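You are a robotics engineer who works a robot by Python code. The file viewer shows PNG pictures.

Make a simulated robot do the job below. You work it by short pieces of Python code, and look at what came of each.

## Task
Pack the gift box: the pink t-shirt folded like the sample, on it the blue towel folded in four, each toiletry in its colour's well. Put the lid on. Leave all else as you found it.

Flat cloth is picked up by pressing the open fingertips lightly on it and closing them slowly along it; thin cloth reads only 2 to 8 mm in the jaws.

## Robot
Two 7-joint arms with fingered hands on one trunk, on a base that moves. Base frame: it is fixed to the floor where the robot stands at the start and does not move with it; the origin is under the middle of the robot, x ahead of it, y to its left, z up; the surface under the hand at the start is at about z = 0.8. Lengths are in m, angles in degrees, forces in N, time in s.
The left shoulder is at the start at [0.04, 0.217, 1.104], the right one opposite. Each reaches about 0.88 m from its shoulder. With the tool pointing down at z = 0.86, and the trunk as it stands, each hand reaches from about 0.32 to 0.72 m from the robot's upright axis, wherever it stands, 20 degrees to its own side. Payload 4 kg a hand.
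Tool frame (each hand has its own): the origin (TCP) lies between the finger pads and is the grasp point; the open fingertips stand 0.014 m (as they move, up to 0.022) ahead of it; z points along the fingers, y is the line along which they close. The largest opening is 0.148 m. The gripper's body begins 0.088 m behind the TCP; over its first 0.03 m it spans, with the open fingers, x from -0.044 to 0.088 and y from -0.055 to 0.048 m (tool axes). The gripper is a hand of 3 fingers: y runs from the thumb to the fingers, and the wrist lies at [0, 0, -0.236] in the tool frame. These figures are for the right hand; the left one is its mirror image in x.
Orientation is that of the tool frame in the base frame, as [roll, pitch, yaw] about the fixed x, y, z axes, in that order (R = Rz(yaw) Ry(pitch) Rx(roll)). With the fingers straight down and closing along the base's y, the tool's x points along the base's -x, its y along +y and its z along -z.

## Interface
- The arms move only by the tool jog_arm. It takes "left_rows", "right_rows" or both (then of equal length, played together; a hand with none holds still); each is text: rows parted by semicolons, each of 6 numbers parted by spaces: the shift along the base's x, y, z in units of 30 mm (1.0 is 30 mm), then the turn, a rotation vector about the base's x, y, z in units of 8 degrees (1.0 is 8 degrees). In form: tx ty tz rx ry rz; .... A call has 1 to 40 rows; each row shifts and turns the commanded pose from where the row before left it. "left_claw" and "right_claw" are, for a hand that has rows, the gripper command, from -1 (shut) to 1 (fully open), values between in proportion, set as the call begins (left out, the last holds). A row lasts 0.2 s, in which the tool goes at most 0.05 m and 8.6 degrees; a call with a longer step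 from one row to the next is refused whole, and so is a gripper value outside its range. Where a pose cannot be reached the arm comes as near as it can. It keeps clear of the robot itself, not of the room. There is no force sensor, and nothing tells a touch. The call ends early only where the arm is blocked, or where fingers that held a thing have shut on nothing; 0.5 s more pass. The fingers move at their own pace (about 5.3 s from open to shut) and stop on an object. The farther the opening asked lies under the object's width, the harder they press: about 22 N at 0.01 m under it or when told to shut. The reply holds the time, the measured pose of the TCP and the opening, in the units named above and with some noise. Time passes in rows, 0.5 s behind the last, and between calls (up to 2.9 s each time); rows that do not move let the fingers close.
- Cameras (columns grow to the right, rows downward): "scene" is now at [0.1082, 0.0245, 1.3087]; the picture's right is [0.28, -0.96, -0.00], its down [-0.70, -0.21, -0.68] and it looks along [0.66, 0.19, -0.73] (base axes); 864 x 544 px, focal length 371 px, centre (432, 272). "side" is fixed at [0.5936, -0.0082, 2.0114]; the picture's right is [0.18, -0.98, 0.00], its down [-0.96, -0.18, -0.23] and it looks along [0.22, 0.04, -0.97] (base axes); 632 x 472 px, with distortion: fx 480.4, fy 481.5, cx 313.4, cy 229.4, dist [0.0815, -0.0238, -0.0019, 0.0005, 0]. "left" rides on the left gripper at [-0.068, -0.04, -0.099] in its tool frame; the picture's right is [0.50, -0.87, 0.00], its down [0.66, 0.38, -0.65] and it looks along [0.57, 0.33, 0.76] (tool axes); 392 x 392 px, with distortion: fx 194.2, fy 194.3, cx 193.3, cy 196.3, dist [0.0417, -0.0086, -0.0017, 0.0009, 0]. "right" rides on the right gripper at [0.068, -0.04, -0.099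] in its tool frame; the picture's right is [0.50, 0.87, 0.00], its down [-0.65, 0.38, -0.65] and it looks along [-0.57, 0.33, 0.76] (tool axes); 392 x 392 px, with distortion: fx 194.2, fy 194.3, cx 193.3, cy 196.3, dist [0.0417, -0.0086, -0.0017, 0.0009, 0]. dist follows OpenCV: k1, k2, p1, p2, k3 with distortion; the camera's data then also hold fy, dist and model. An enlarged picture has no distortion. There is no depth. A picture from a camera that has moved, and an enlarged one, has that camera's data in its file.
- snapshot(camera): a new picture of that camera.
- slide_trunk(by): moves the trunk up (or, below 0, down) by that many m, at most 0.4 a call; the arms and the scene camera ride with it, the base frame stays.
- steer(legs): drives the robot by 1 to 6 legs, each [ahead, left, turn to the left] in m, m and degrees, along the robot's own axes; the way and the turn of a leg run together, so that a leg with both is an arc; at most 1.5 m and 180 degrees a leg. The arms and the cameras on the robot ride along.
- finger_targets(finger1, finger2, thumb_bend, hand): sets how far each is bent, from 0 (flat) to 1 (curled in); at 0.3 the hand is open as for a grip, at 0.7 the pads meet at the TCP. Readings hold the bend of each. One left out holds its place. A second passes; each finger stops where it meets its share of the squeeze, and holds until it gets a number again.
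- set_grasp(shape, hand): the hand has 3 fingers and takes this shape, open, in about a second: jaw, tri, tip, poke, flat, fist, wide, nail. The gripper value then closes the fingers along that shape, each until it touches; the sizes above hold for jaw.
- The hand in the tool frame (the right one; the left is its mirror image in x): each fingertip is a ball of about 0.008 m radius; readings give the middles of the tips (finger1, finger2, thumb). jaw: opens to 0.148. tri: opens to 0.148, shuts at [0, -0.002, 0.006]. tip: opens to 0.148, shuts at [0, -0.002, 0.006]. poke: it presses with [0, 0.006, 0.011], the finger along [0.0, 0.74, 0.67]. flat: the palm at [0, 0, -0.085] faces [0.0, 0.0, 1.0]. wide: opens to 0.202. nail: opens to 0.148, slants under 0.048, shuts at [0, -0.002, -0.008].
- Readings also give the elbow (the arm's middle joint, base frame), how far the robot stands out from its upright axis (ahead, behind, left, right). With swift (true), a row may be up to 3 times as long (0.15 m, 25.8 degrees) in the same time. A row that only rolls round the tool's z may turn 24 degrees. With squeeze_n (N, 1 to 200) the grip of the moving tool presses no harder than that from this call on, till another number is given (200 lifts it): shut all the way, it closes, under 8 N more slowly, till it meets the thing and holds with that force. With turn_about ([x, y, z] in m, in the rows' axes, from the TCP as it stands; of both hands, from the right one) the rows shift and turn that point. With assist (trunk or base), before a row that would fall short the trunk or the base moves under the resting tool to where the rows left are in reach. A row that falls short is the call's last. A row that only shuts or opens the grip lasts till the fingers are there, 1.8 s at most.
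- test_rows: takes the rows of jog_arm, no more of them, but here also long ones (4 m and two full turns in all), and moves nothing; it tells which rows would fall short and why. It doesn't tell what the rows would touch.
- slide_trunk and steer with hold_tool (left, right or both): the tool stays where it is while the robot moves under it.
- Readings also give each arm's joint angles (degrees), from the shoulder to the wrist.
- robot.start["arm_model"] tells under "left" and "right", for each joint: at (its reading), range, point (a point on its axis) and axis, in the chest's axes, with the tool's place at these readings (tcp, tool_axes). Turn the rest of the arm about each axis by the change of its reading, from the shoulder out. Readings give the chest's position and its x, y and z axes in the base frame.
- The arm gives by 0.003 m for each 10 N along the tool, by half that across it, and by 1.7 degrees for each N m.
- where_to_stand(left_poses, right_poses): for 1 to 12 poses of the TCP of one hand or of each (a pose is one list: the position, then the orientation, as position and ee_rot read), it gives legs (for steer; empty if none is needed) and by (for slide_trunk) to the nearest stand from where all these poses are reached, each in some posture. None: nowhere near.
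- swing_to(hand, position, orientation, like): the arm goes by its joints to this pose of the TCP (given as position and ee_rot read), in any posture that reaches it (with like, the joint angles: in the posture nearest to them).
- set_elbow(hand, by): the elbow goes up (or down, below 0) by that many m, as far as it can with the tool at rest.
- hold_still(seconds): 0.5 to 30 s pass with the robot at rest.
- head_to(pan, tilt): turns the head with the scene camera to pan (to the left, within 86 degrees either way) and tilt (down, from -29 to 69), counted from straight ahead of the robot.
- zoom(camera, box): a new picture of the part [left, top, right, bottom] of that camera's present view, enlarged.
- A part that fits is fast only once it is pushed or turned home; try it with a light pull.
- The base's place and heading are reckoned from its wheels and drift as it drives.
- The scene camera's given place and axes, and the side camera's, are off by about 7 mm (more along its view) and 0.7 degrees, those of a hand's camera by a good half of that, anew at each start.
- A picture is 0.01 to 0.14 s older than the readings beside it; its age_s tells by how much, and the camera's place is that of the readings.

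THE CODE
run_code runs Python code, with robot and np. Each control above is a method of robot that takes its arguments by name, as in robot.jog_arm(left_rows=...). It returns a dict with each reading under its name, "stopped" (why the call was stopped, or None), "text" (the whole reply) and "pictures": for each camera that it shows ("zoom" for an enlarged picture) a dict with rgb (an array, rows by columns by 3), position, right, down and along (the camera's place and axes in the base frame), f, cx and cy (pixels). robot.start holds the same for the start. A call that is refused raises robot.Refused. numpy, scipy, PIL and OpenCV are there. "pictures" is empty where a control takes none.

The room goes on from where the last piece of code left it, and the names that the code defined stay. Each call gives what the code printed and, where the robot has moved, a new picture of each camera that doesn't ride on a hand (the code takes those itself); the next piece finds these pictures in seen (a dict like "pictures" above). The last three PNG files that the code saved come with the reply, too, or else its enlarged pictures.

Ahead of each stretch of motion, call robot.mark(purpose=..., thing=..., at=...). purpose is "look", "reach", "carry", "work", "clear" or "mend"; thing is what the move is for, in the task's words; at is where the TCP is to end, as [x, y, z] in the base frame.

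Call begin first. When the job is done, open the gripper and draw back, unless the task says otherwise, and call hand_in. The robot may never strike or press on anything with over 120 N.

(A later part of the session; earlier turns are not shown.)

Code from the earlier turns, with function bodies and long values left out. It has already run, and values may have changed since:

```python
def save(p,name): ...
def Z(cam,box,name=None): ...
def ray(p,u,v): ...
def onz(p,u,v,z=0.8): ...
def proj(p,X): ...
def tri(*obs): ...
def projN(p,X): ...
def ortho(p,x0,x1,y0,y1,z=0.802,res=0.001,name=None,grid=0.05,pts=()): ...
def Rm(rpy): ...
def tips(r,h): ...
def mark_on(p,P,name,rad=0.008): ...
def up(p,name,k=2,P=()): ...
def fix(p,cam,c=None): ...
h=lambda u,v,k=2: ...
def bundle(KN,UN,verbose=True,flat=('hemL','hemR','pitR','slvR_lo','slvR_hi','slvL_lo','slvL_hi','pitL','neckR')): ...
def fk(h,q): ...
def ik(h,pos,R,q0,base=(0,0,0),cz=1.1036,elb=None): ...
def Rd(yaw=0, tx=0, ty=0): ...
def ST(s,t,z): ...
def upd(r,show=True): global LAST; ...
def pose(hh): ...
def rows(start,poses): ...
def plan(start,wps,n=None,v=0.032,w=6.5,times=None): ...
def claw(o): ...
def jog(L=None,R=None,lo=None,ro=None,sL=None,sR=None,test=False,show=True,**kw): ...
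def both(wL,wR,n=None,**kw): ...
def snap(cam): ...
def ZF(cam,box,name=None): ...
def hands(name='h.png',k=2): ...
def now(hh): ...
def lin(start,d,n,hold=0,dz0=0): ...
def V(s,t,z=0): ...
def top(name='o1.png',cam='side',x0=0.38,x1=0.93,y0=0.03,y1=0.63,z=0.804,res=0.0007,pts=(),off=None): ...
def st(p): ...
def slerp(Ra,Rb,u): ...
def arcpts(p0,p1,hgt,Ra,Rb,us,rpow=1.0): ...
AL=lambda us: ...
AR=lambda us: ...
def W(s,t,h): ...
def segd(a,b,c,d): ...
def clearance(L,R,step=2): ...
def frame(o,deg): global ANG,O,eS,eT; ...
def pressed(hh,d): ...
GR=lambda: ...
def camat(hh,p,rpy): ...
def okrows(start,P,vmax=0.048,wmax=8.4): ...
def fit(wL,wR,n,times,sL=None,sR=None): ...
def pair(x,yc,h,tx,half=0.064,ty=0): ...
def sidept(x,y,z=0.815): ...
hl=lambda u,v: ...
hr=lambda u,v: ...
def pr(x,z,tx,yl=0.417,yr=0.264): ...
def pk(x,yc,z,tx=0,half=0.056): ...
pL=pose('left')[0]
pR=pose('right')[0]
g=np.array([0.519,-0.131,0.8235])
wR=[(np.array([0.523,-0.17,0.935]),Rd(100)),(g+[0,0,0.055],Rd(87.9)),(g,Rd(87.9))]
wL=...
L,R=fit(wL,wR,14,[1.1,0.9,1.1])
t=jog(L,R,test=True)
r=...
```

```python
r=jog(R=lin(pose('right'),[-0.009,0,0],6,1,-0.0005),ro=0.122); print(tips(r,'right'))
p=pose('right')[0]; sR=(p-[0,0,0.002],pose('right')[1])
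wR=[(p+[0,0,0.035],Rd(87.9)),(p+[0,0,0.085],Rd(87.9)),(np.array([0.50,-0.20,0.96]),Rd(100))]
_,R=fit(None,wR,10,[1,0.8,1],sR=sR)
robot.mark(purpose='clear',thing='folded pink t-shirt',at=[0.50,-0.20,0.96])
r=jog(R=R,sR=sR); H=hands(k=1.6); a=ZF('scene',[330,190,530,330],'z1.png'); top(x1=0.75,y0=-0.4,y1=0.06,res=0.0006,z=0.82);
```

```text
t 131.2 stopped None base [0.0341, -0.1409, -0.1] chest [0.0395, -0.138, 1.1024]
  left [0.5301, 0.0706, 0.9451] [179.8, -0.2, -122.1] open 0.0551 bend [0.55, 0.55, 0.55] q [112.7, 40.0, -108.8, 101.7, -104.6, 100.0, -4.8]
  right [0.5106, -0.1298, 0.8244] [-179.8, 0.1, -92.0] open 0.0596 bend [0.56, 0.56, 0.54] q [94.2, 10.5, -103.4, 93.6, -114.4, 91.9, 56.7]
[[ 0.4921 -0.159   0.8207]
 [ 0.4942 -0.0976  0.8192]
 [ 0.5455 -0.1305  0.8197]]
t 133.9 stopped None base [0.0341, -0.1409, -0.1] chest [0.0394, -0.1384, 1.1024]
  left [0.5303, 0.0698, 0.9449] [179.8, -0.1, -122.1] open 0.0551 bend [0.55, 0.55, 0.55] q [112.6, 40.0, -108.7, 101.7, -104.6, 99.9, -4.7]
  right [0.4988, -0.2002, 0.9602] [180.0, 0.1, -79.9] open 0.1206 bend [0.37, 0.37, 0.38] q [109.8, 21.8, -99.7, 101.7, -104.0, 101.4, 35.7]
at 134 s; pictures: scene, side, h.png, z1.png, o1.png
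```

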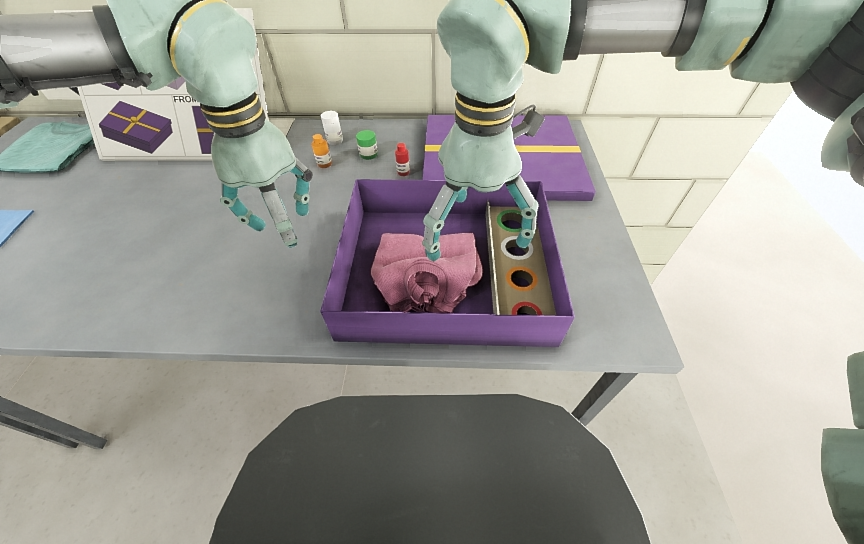

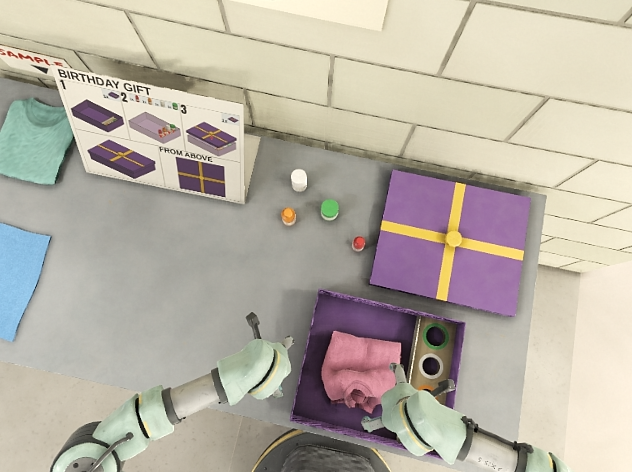

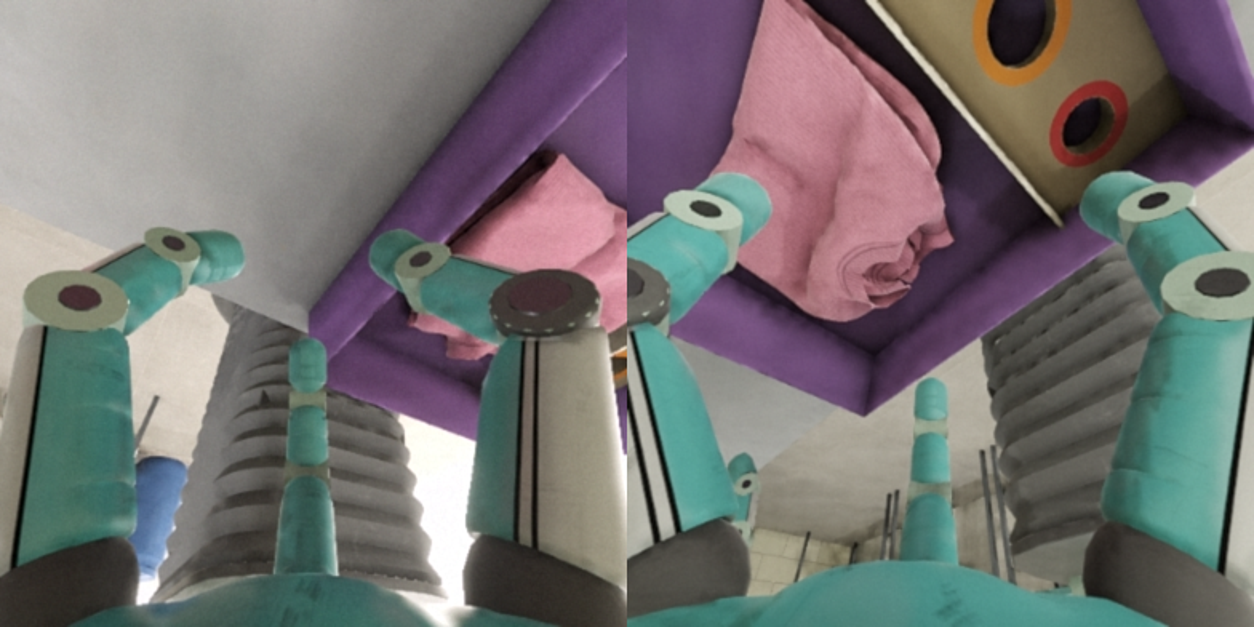

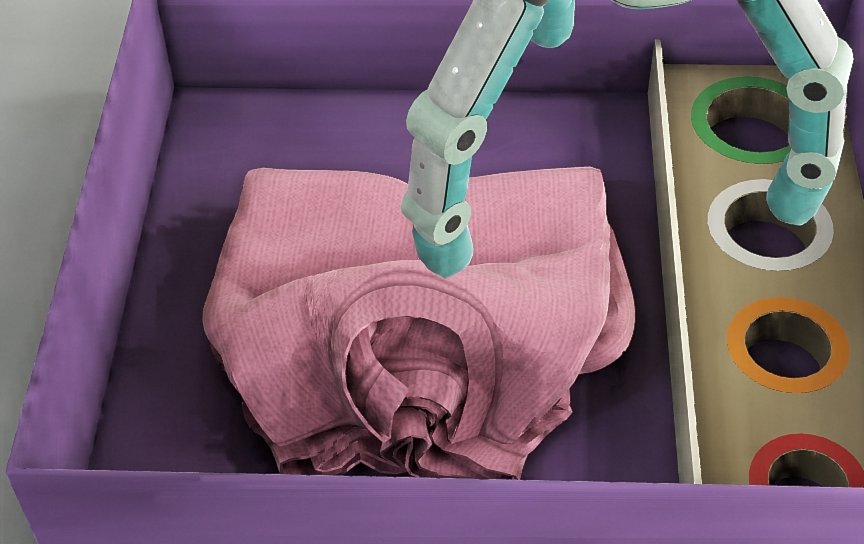

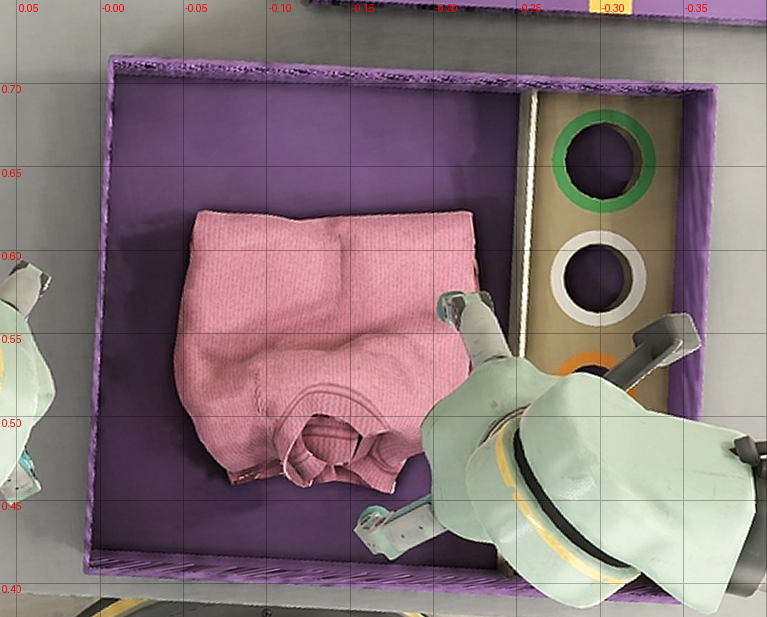

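```python
gL=np.array([0.592,-0.075,0.825]); gR=np.array([0.589,-0.193,0.825])
wL=[(np.array([0.56,0.03,0.945]),Rd(57.9)),(np.array([0.585,-0.05,0.935]),Rd(57.9)),(gL+[0,0,0.06],Rd(57.9)),(gL,Rd(57.9))]
wR=[(np.array([0.55,-0.21,0.955]),Rd(110)),(np.array([0.583,-0.205,0.94]),Rd(117.9)),(gR+[0,0,0.06],Rd(117.9)),(gR,Rd(117.9))]
L,R=fit(wL,wR,24,[1.3,1.3,1,1]); L2=plan(L[-1],[(gL+[0.047,0.002,0],Rd(57.9))],n=8); R2=plan(R[-1],[(gR+[0.047,-0.009,0],Rd(117.9))],n=8)
t=jog(L+L2,R+R2,test=True)
if 'every row' in t['text']:
    robot.mark(purpose='mend',thing='folded pink t-shirt, draw it out to its length',at=(gL+[0.047,0,0]).round(3).tolist())
    r=jog(L,R,lo=0,ro=0); H=hands(k=1.6); a=ZF('scene',[330,170,530,330],'z1.png')
```

```text
every row is in reach
left fingertips at the last pose, as now bent (base frame): [[0.641, -0.037, 0.819], [0.608, -0.089, 0.819], [0.67, -0.092, 0.819]]
right fingertips at the last pose, as now bent (base frame): [[0.633, -0.27, 0.82], [0.578, -0.165, 0.819], [0.697, -0.169, 0.819]]
t 139.3 stopped None base [0.0341, -0.1409, -0.1] chest [0.0391, -0.139, 1.1025]
  left [0.5922, -0.0756, 0.8269] [-179.7, 0.1, -122.0] open 0.0 bend [0.7, 0.71, 0.7] q [95.9, 16.0, -107.5, 79.8, -108.2, 89.6, 3.7]
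  right [0.5891, -0.1924, 0.828] [179.7, -0.1, -62.1] open 0.0 bend [0.7, 0.7, 0.7] q [95.9, 13.9, -107.4, 78.4, -107.8, 90.4, 7.7]
at 140 s; pictures: scene, side, h.png, z1.png
```

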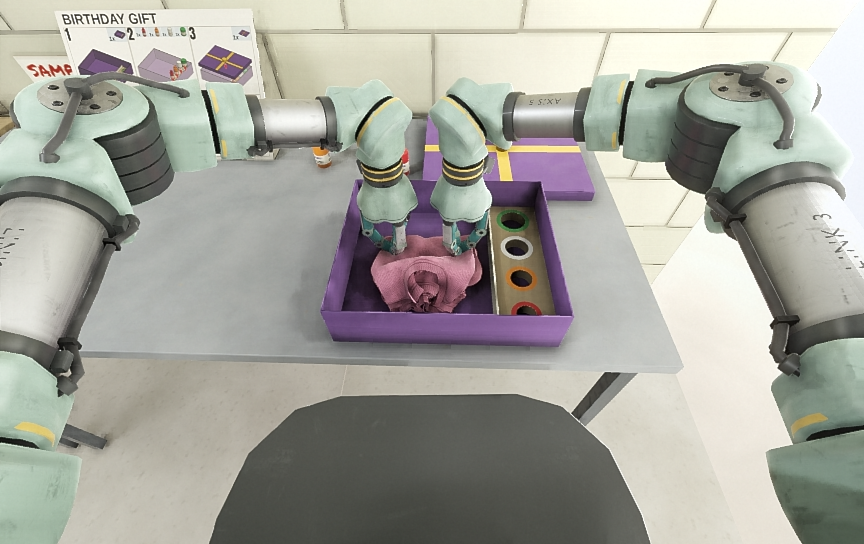

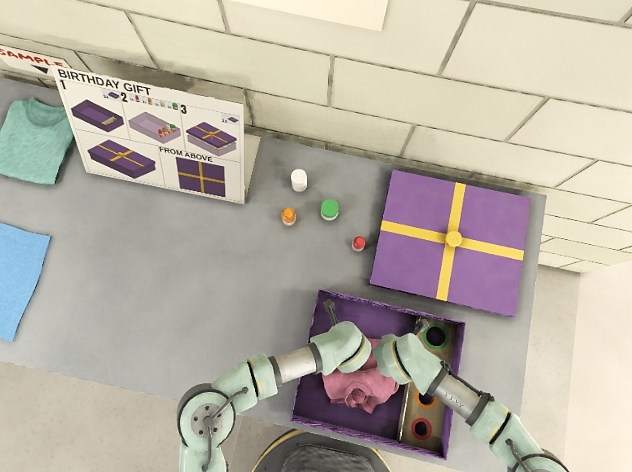

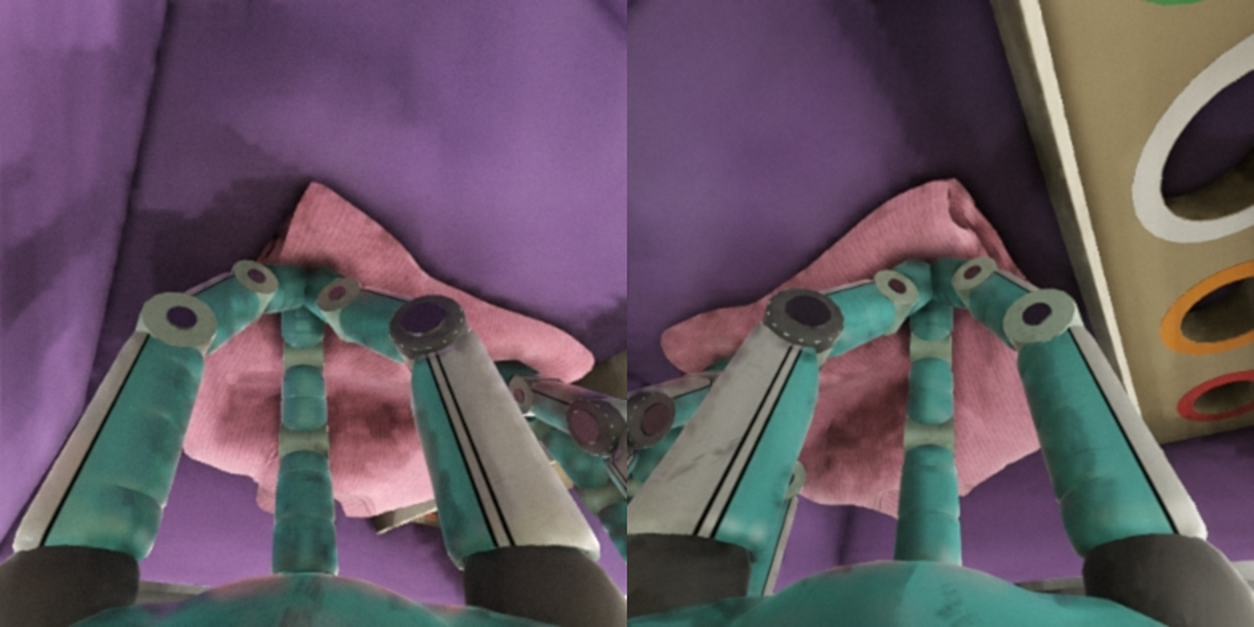

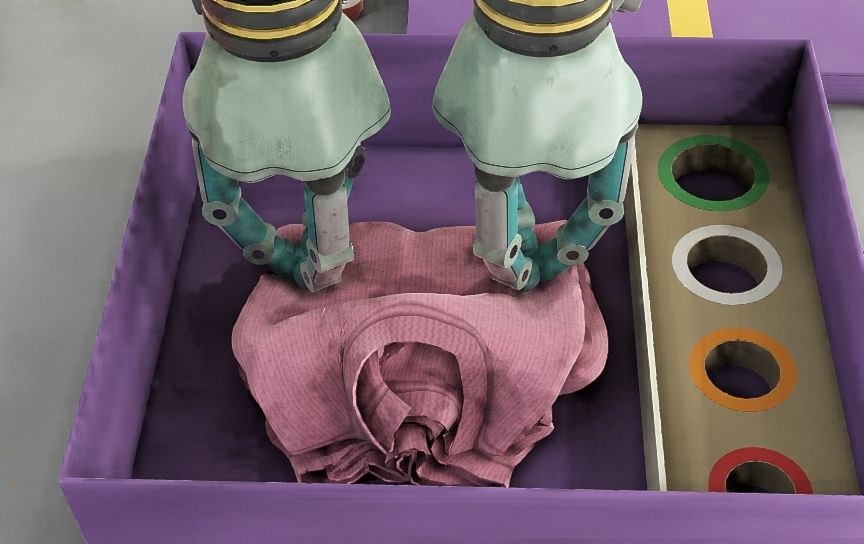

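```python
def ease(start,d,n,dz=0):
    p,R_=start; P=plan((p+[0,0,dz],R_),[(p+np.array(d)+[0,0,dz],R_)],n=n); return P
r=jog(ease(pose('left'),[0.047,0.003,0],9,0.0008),ease(pose('right'),[0.047,-0.009,0],9,0.0018))
H=hands(k=1.6); a=ZF('scene',[330,170,530,330],'z1.png'); top(x1=0.75,y0=-0.4,y1=0.06,res=0.0006,z=0.82);
```

```text
t 141.8 stopped None base [0.0341, -0.1409, -0.1] chest [0.0392, -0.1391, 1.1024]
  left [0.6386, -0.0733, 0.827] [-179.9, 0.0, -122.0] open 0.0 bend [0.7, 0.71, 0.7] q [94.7, 11.2, -108.2, 63.9, -105.2, 91.2, -8.3]
  right [0.6356, -0.2012, 0.8287] [179.6, 0.0, -62.0] open 0.0 bend [0.7, 0.7, 0.7] q [94.9, 9.9, -108.2, 63.1, -105.0, 92.0, -4.6]
at 142 s; pictures: scene, side, h.png, z1.png, o1.png
```

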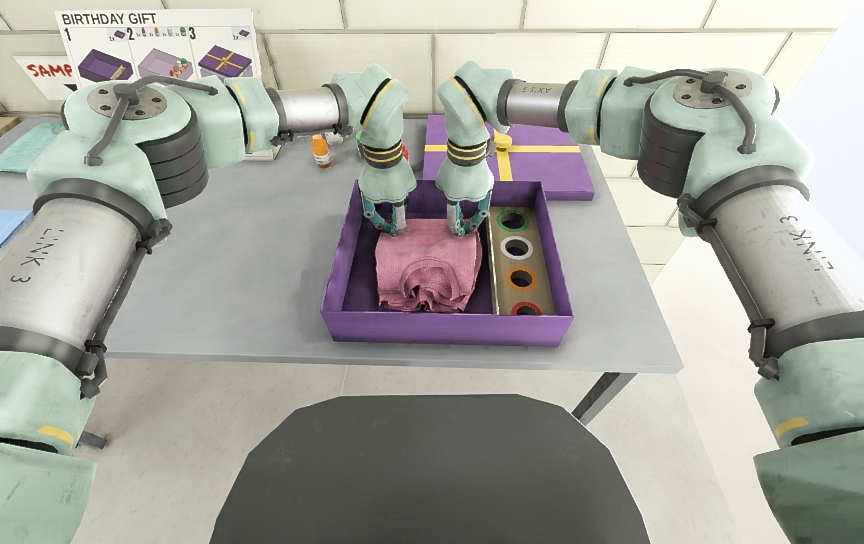

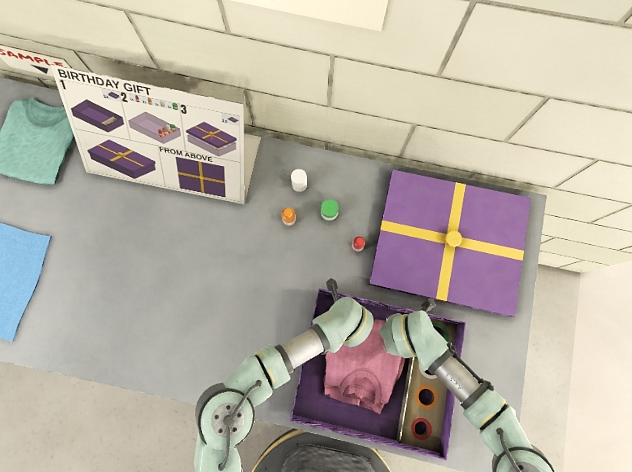

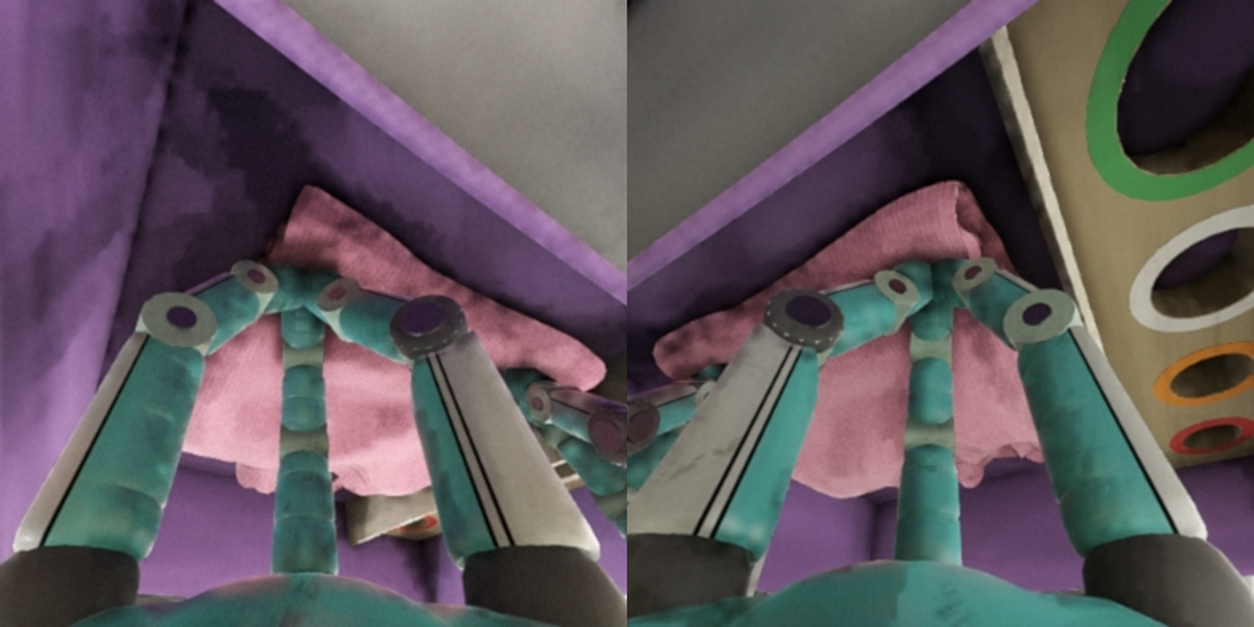

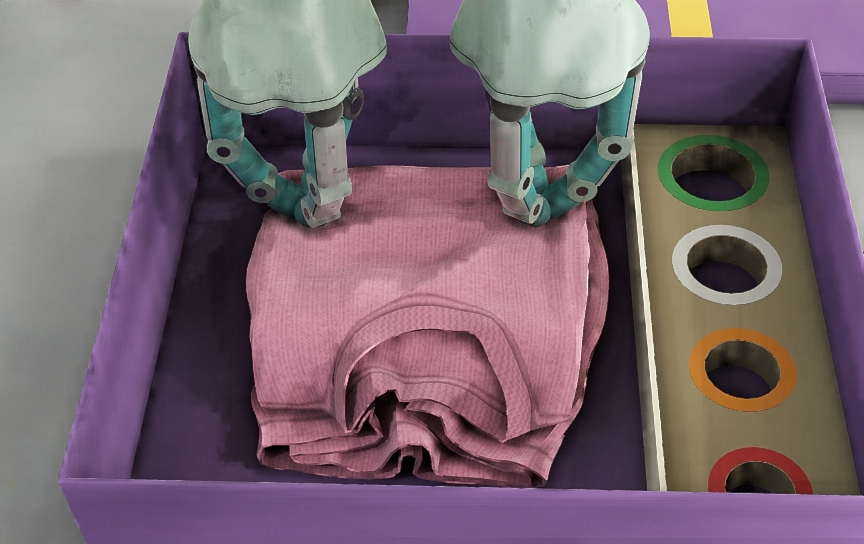

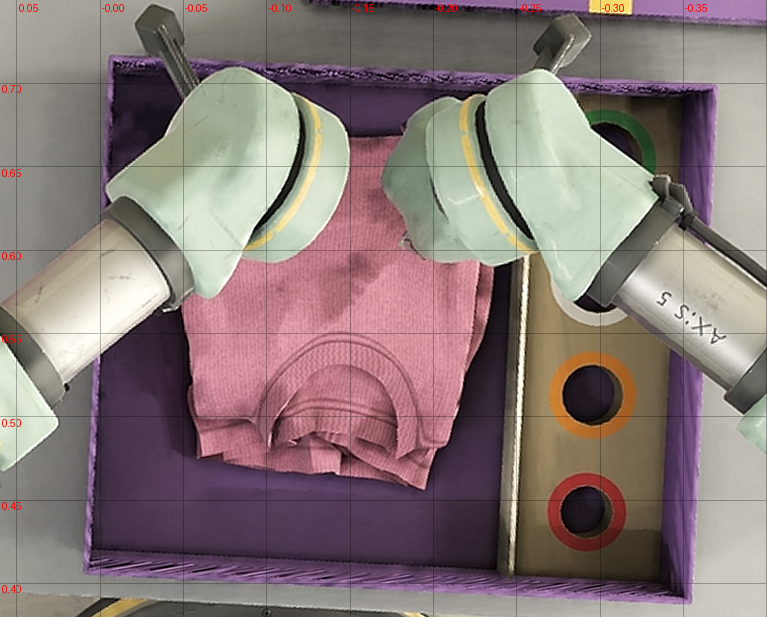

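```python
sL=pressed('left',0.0012); sR=pressed('right',0.0018)
gL=np.array([0.514,-0.079,0.8243]); gR=np.array([0.499,-0.191,0.8243])
wL=[(sL[0]+[-0.004,0,0.04],Rd(57.9)),(np.array([0.57,-0.075,0.885]),Rd(57.9)),(gL+[0.003,0,0.04],Rd(57.9)),(gL,Rd(57.9))]
wR=[(sR[0]+[-0.004,0,0.04],Rd(117.9)),(np.array([0.565,-0.196,0.885]),Rd(117.9)),(gR+[0.003,0,0.04],Rd(117.9)),(gR,Rd(117.9))]
L,R=fit(wL,wR,15,[1,0.9,0.9,1.2],sL,sR); t=jog(L,R,sL=sL,sR=sR,test=True)
if 'every row' in t['text']:
    robot.mark(purpose='mend',thing='folded pink t-shirt, flatten the collar end',at=[0.496,-0.066,0.825])
    r=jog(L,R,sL=sL,sR=sR); a=ZF('scene',[330,170,530,330],'z0.png')
    dzL=max(0,r['left_position'][2]-0.8243-0.0012); dzR=max(0,r['right_position'][2]-0.8243-0.0012)
    r=jog(ease(pose('left'),[-0.017,0.014,0],7,dzL),ease(pose('right'),[-0.007,-0.014,0],7,dzR))
    H=hands(k=1.6); a=ZF('scene',[330,170,530,330],'z1.png')
```

```text
every row is in reach
left fingertips at the last pose, as now bent (base frame): [[0.515, -0.071, 0.819], [0.509, -0.079, 0.819], [0.519, -0.08, 0.819]]
right fingertips at the last pose, as now bent (base frame): [[0.498, -0.198, 0.817], [0.493, -0.189, 0.817], [0.504, -0.189, 0.818]]
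t 145.5 stopped None base [0.0341, -0.1409, -0.1] chest [0.039, -0.1391, 1.1025]
  left [0.5149, -0.0785, 0.8261] [-179.7, 0.1, -122.1] open 0.0 bend [0.7, 0.71, 0.7] q [96.9, 20.8, -107.0, 100.4, -112.7, 88.6, 20.5]
  right [0.4992, -0.1916, 0.8266] [-179.9, -0.3, -62.1] open 0.0 bend [0.7, 0.7, 0.7] q [96.9, 19.4, -106.7, 102.8, -113.4, 89.1, 27.7]
t 147.9 stopped None base [0.0341, -0.1409, -0.1] chest [0.0394, -0.1388, 1.1024]
  left [0.4982, -0.0644, 0.8257] [-179.7, 0.1, -122.1] open 0.0 bend [0.7, 0.71, 0.7] q [97.2, 23.6, -107.2, 105.6, -113.9, 88.4, 23.0]
  right [0.4924, -0.2051, 0.8267] [-179.9, -0.3, -62.0] open 0.0 bend [0.7, 0.7, 0.7] q [97.2, 21.8, -107.0, 105.7, -113.9, 88.8, 28.3]
at 149 s; pictures: scene, side, z0.png, h.png, z1.png
```

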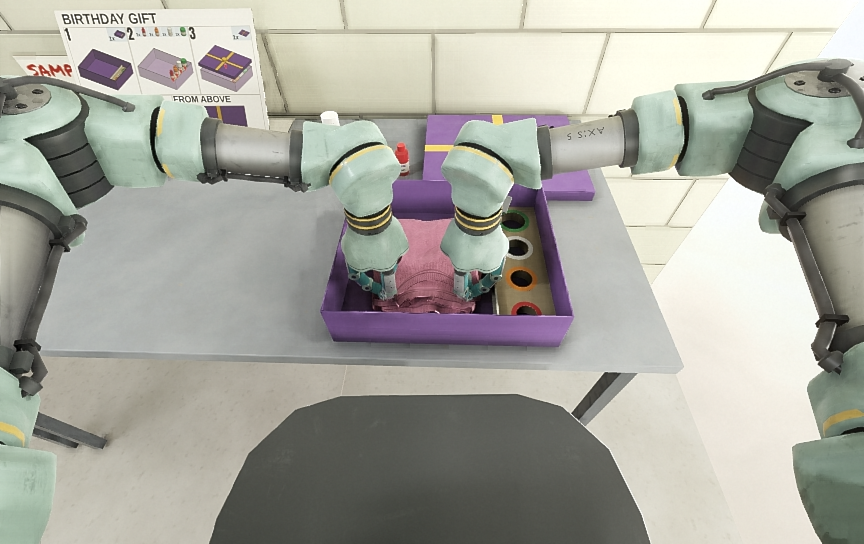

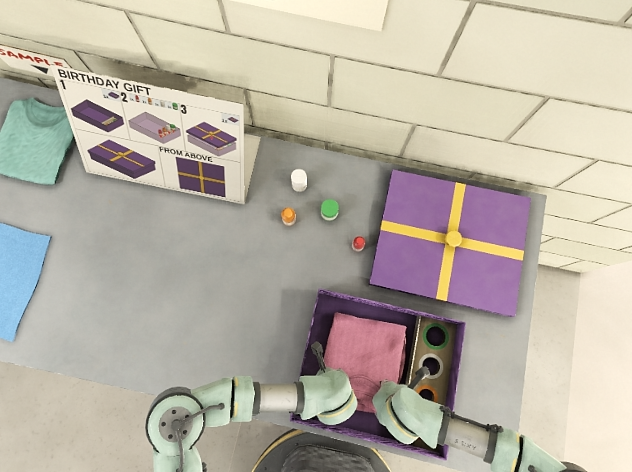

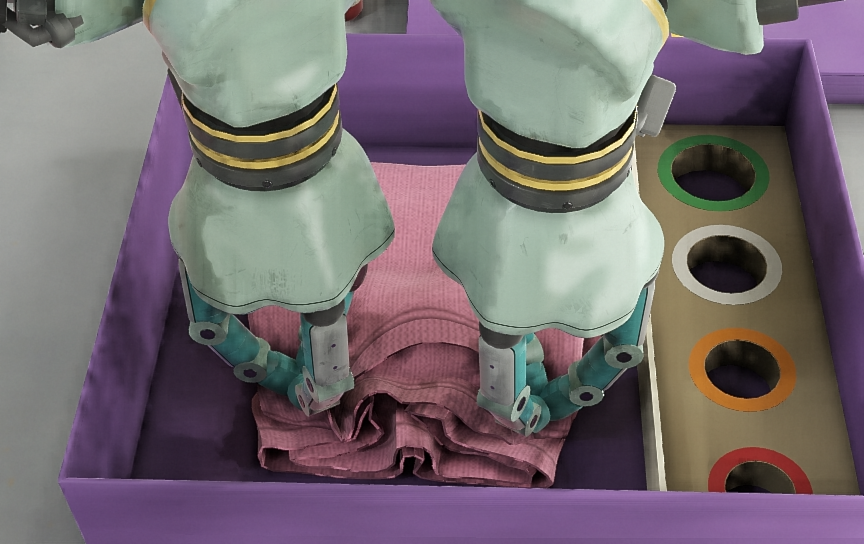

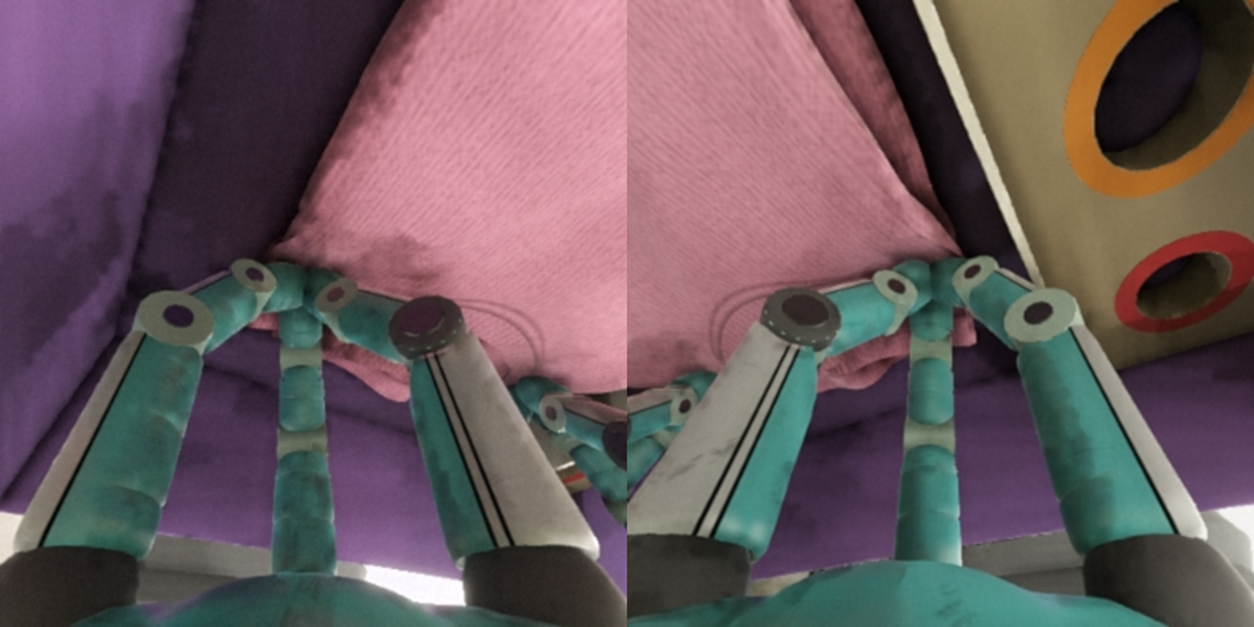

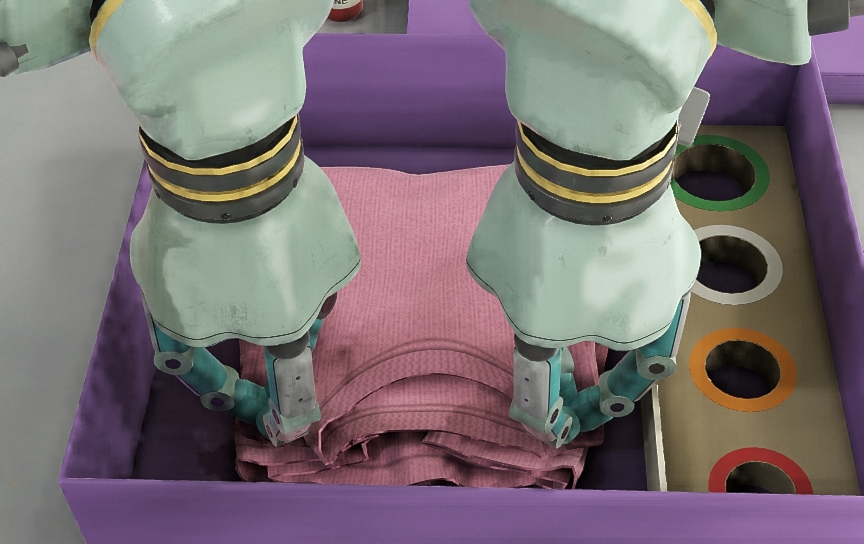

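```python
sL=pressed('left',0.001); sR=pressed('right',0.001)
wL=[(sL[0]+[0.002,-0.001,0.04],Rd(57.9)),(sL[0]+[0.02,-0.001,0.095],Rd(57.9)),(np.array([0.60,-0.015,0.95]),Rd(57.9))]
wR=[(sR[0]+[0.002,0.001,0.04],Rd(117.9)),(sR[0]+[0.02,-0.005,0.095],Rd(117.9)),(np.array([0.60,-0.262,0.95]),Rd(117.9))]
L,R=fit(wL,wR,12,[1,0.8,1.2],sL,sR)
robot.mark(purpose='clear',thing='folded pink t-shirt',at=[0.60,-0.015,0.95])
r=jog(L,R,sL=sL,sR=sR); a=ZF('scene',[330,170,530,330],'z1.png'); top(x1=0.75,y0=-0.4,y1=0.06,res=0.0006,z=0.82); H=hands(k=1.6)
```

```text
t 152.9 stopped None base [0.0341, -0.1409, -0.1] chest [0.04, -0.139, 1.1024]
  left [0.5994, -0.0138, 0.9504] [179.4, 0.2, -122.0] open 0.0 bend [0.7, 0.7, 0.7] q [109.6, 22.6, -108.1, 79.8, -101.9, 101.1, -9.9]
  right [0.5999, -0.2631, 0.95] [-179.9, 0.2, -62.1] open 0.0 bend [0.7, 0.7, 0.7] q [109.2, 22.3, -107.4, 79.6, -101.9, 100.5, -5.6]
at 153 s; pictures: scene, side, z1.png, o1.png, h.png
```

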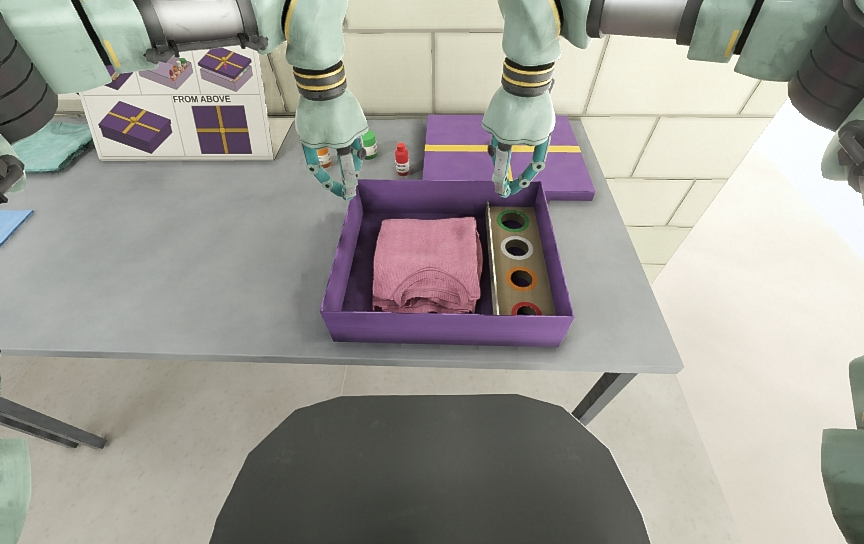

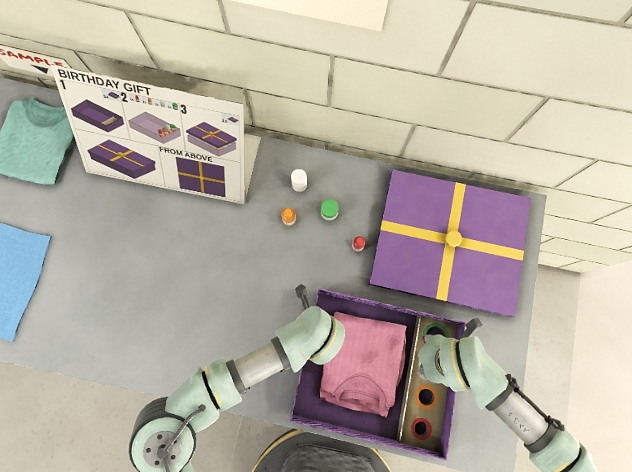

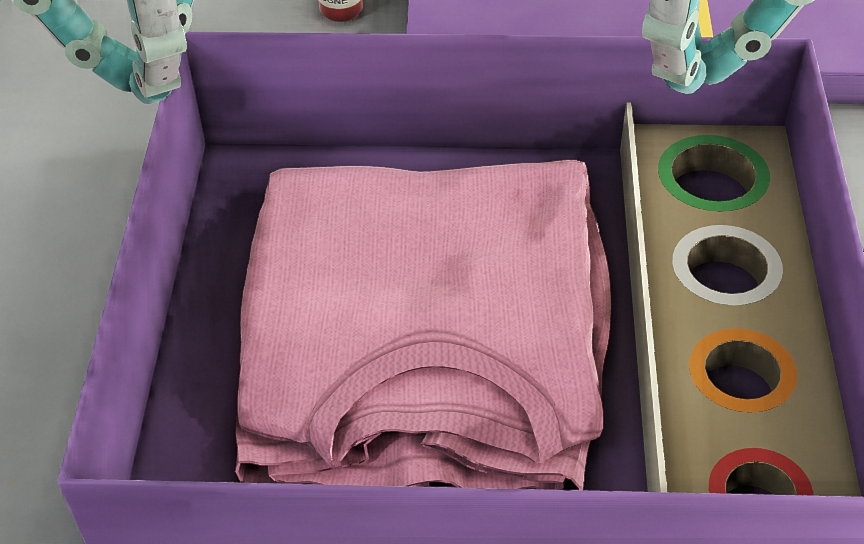

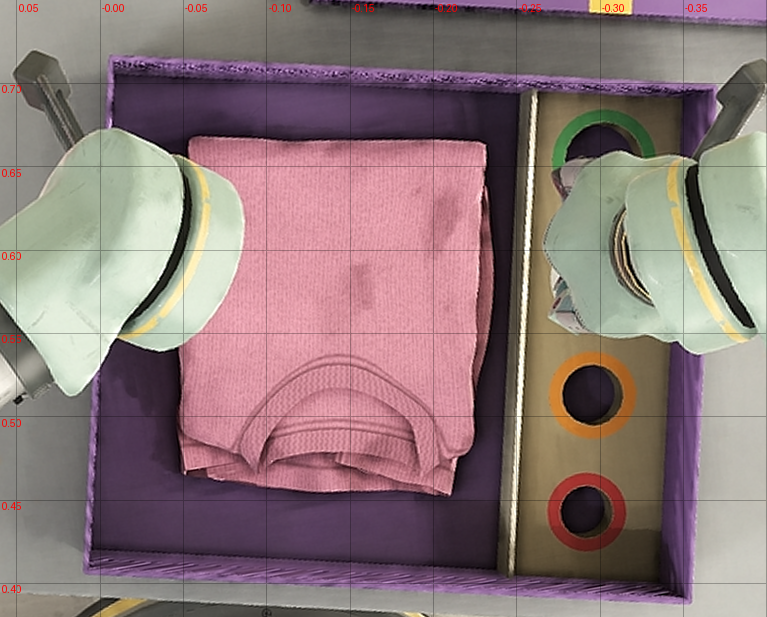

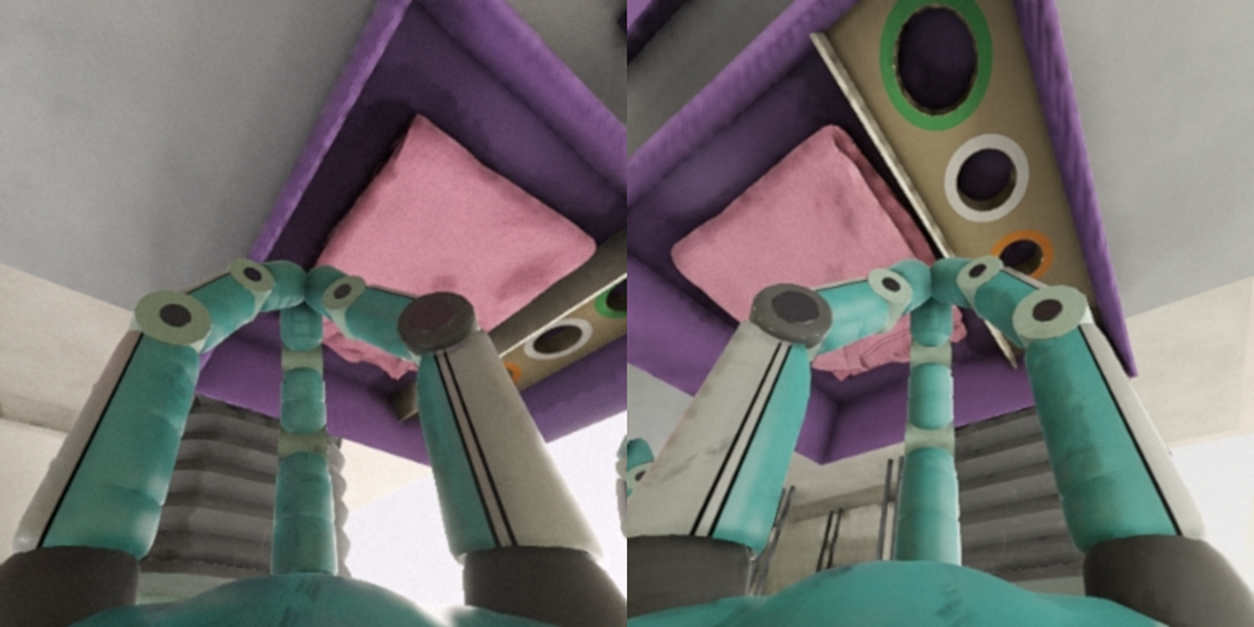

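```python
cA=camat('left',[0.5303,0.0698,0.9449],[179.8,-0.1,-122.1]); cB=camat('left',[0.4822,0.1902,0.8163],[-179.7,0.1,177.2]); cC=camat('right',[0.5992,0.2874,1.0454],[-175.6,-2.3,-62.2])
print(ray(cA,160/1.6,460/1.6),ray(cB,580/1.6,460/1.6),ray(cC,(1235-627)/1.6,468/1.6))
print(tri((cA,160/1.6,460/1.6),(cB,580/1.6,460/1.6)))
r=upd(robot.head_to(pan=55,tilt=45),False)
```

```text
(array([0.6008, 0.106 , 1.0406]), array([-0.9261, -0.0433, -0.3747])) (array([0.548 , 0.1472, 0.9126]), array([-0.935 , -0.1243, -0.3322])) (array([0.6545, 0.245 , 1.1456]), array([-0.9074, -0.1706, -0.384 ]))
(array([-0.3417,  0.0459,  0.6276]), [0.0332, 0.0332])
at 155 s; pictures: scene, side
```

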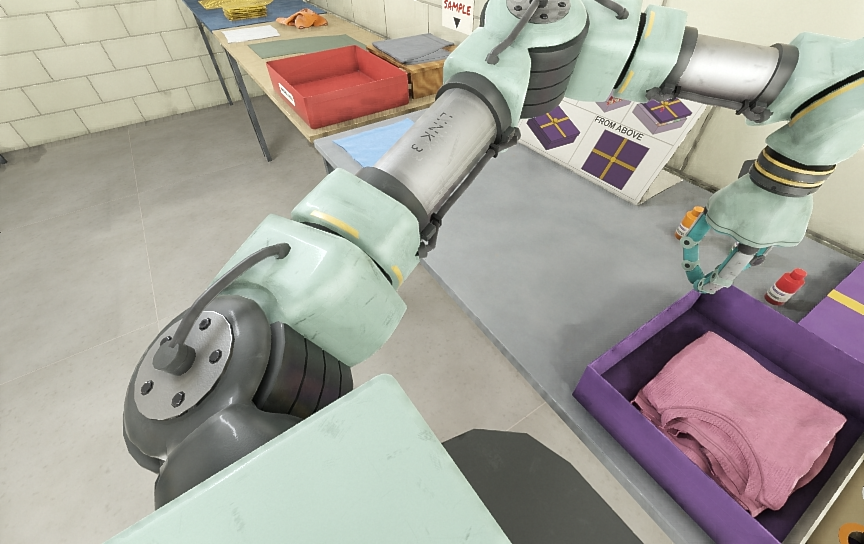

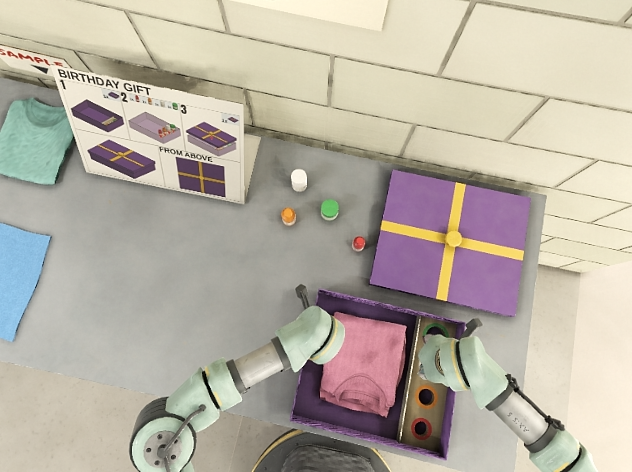

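```python
z=ZF('scene',[340,0,500,110],'z2.png')
robot.mark(purpose='reach',thing='blue towel',at=[0.71,0.935,0.816])
r=upd(robot.steer(legs=[[0.022,0.951,0]])); r=upd(robot.head_to(pan=0,tilt=50),False)
top('o1.png',cam='scene',x0=0.42,x1=0.80,y0=0.62,y1=1.05,res=0.0005,z=0.805);
```

```text
t 159.8 stopped None base [0.0597, 0.8216, -0.5] chest [0.0679, 0.8217, 1.1024]
  left [0.6281, 0.9447, 0.9502] [179.4, 0.2, -122.3] open 0.0 bend [0.7, 0.7, 0.7] q [109.5, 22.6, -108.1, 79.7, -101.9, 101.1, -9.9]
  right [0.6275, 0.6954, 0.9498] [-179.9, 0.3, -62.3] open 0.0 bend [0.7, 0.7, 0.7] q [109.2, 22.3, -107.4, 79.6, -101.9, 100.5, -5.7]
at 161 s; pictures: scene, side, z2.png, o1.png
```

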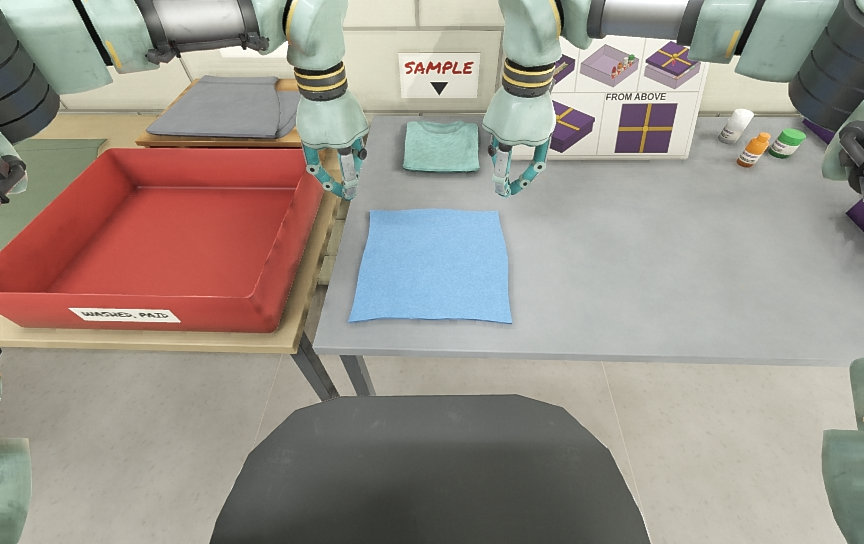

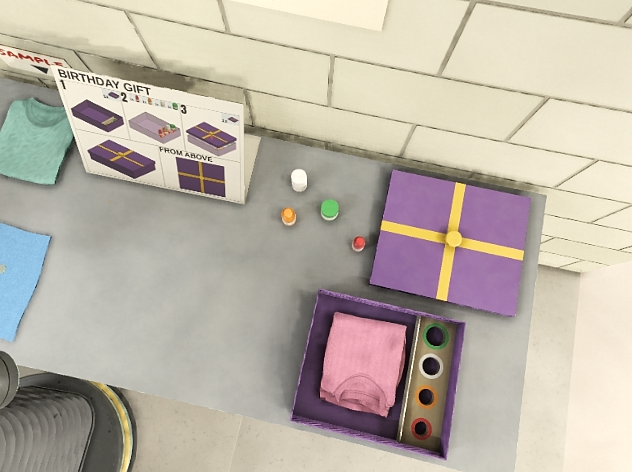

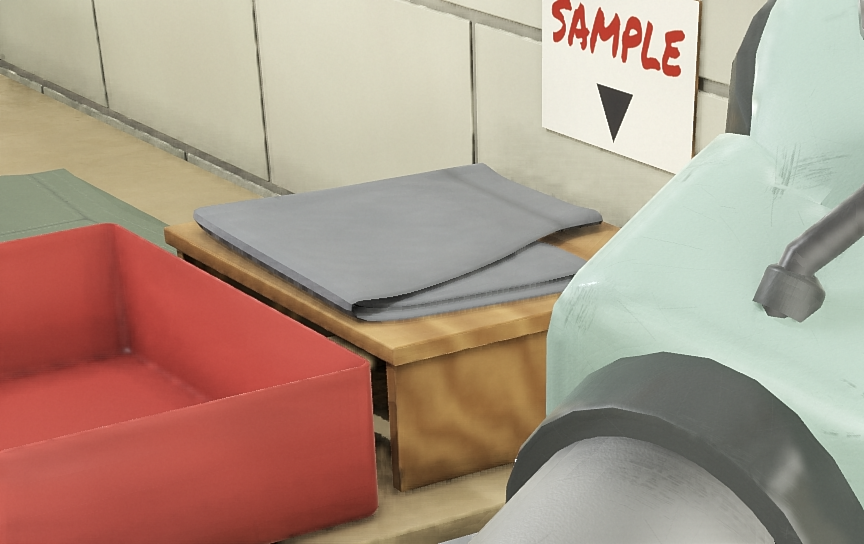

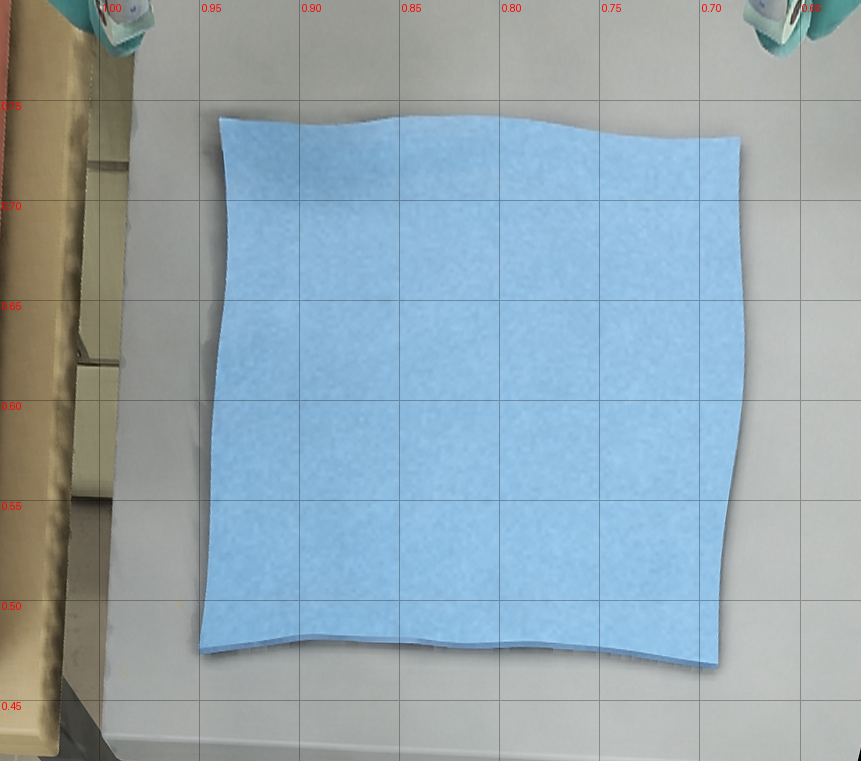

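```python
gL=np.array([0.704,0.931,0.8148]); gR=np.array([0.697,0.686,0.8148])
wL=[(gL+[-0.015,0.003,0.07],Rd(57.9)),(gL+[0,0,0.03],Rd(57.9)),(gL,Rd(57.9))]
wR=[(gR+[-0.015,0.002,0.07],Rd(117.9)),(gR+[0,0,0.03],Rd(117.9)),(gR,Rd(117.9))]
L,R=fit(wL,wR,14,[1.2,0.8,0.9]); t=jog(L,R,test=True)
def pt(x,h,tx,half,yc): return (np.array([x+0.004,yc+half,0.8163+h]),Rd(57.9,tx)),(np.array([x-0.004,yc-half,0.8163+h]),Rd(117.9,tx))
for tx in (32,38):
    Wt=[pt(0.66,0.03,6,0.115,0.81),pt(0.615,0.07,18,0.115,0.812),pt(0.58,0.055,28,0.115,0.813),pt(0.535,0.016,tx,0.115,0.815)]
    L2=plan(L[-1],[w[0] for w in Wt],n=16); R2=plan(R[-1],[w[1] for w in Wt],n=16); t2=jog(L+L2,R+R2,test=True)
if 'every row' in t['text']:
    r=jog(L,R,lo=0.045,ro=0.045); H=hands(k=1.6); print(tips(r,'left'),tips(r,'right'))
```

```text
every row is in reach
left fingertips at the last pose, as now bent (base frame): [[0.704, 0.939, 0.809], [0.696, 0.929, 0.809], [0.709, 0.927, 0.81]]
right fingertips at the last pose, as now bent (base frame): [[0.697, 0.678, 0.809], [0.691, 0.689, 0.808], [0.703, 0.689, 0.809]]
every row is in reach
left fingertips at the last pose, as now bent (base frame): [[0.543, 0.938, 0.828], [0.535, 0.928, 0.824], [0.546, 0.926, 0.832]]
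right fingertips at the last pose, as now bent (base frame): [[0.534, 0.692, 0.827], [0.529, 0.703, 0.823], [0.539, 0.703, 0.83]]
every row is in reach
left fingertips at the last pose, as now bent (base frame): [[0.543, 0.938, 0.829], [0.536, 0.928, 0.823], [0.546, 0.926, 0.832]]
right fingertips at the last pose, as now bent (base frame): [[0.534, 0.692, 0.827], [0.53, 0.703, 0.823], [0.539, 0.703, 0.831]]
t 164.8 stopped None base [0.0596, 0.8217, -0.5] chest [0.0674, 0.8226, 1.1025]
  left [0.7045, 0.9296, 0.8161] [-179.9, -0.1, -122.2] open 0.0425 bend [0.62, 0.61, 0.59] q [92.8, 10.9, -109.8, 51.1, -102.6, 91.4, -20.8]
  right [0.6975, 0.6858, 0.817] [-179.8, 0.3, -62.3] open 0.0444 bend [0.57, 0.58, 0.58] q [93.4, 14.5, -109.7, 55.3, -103.1, 90.7, -16.4]
[[0.7066 0.954  0.8118]
 [0.6825 0.9175 0.8123]
 [0.7272 0.9152 0.8109]] [[0.6963 0.6548 0.8106]
 [0.672  0.7021 0.8117]
 [0.7236 0.6989 0.8107]]
at 165 s; pictures: scene, side, h.png
```

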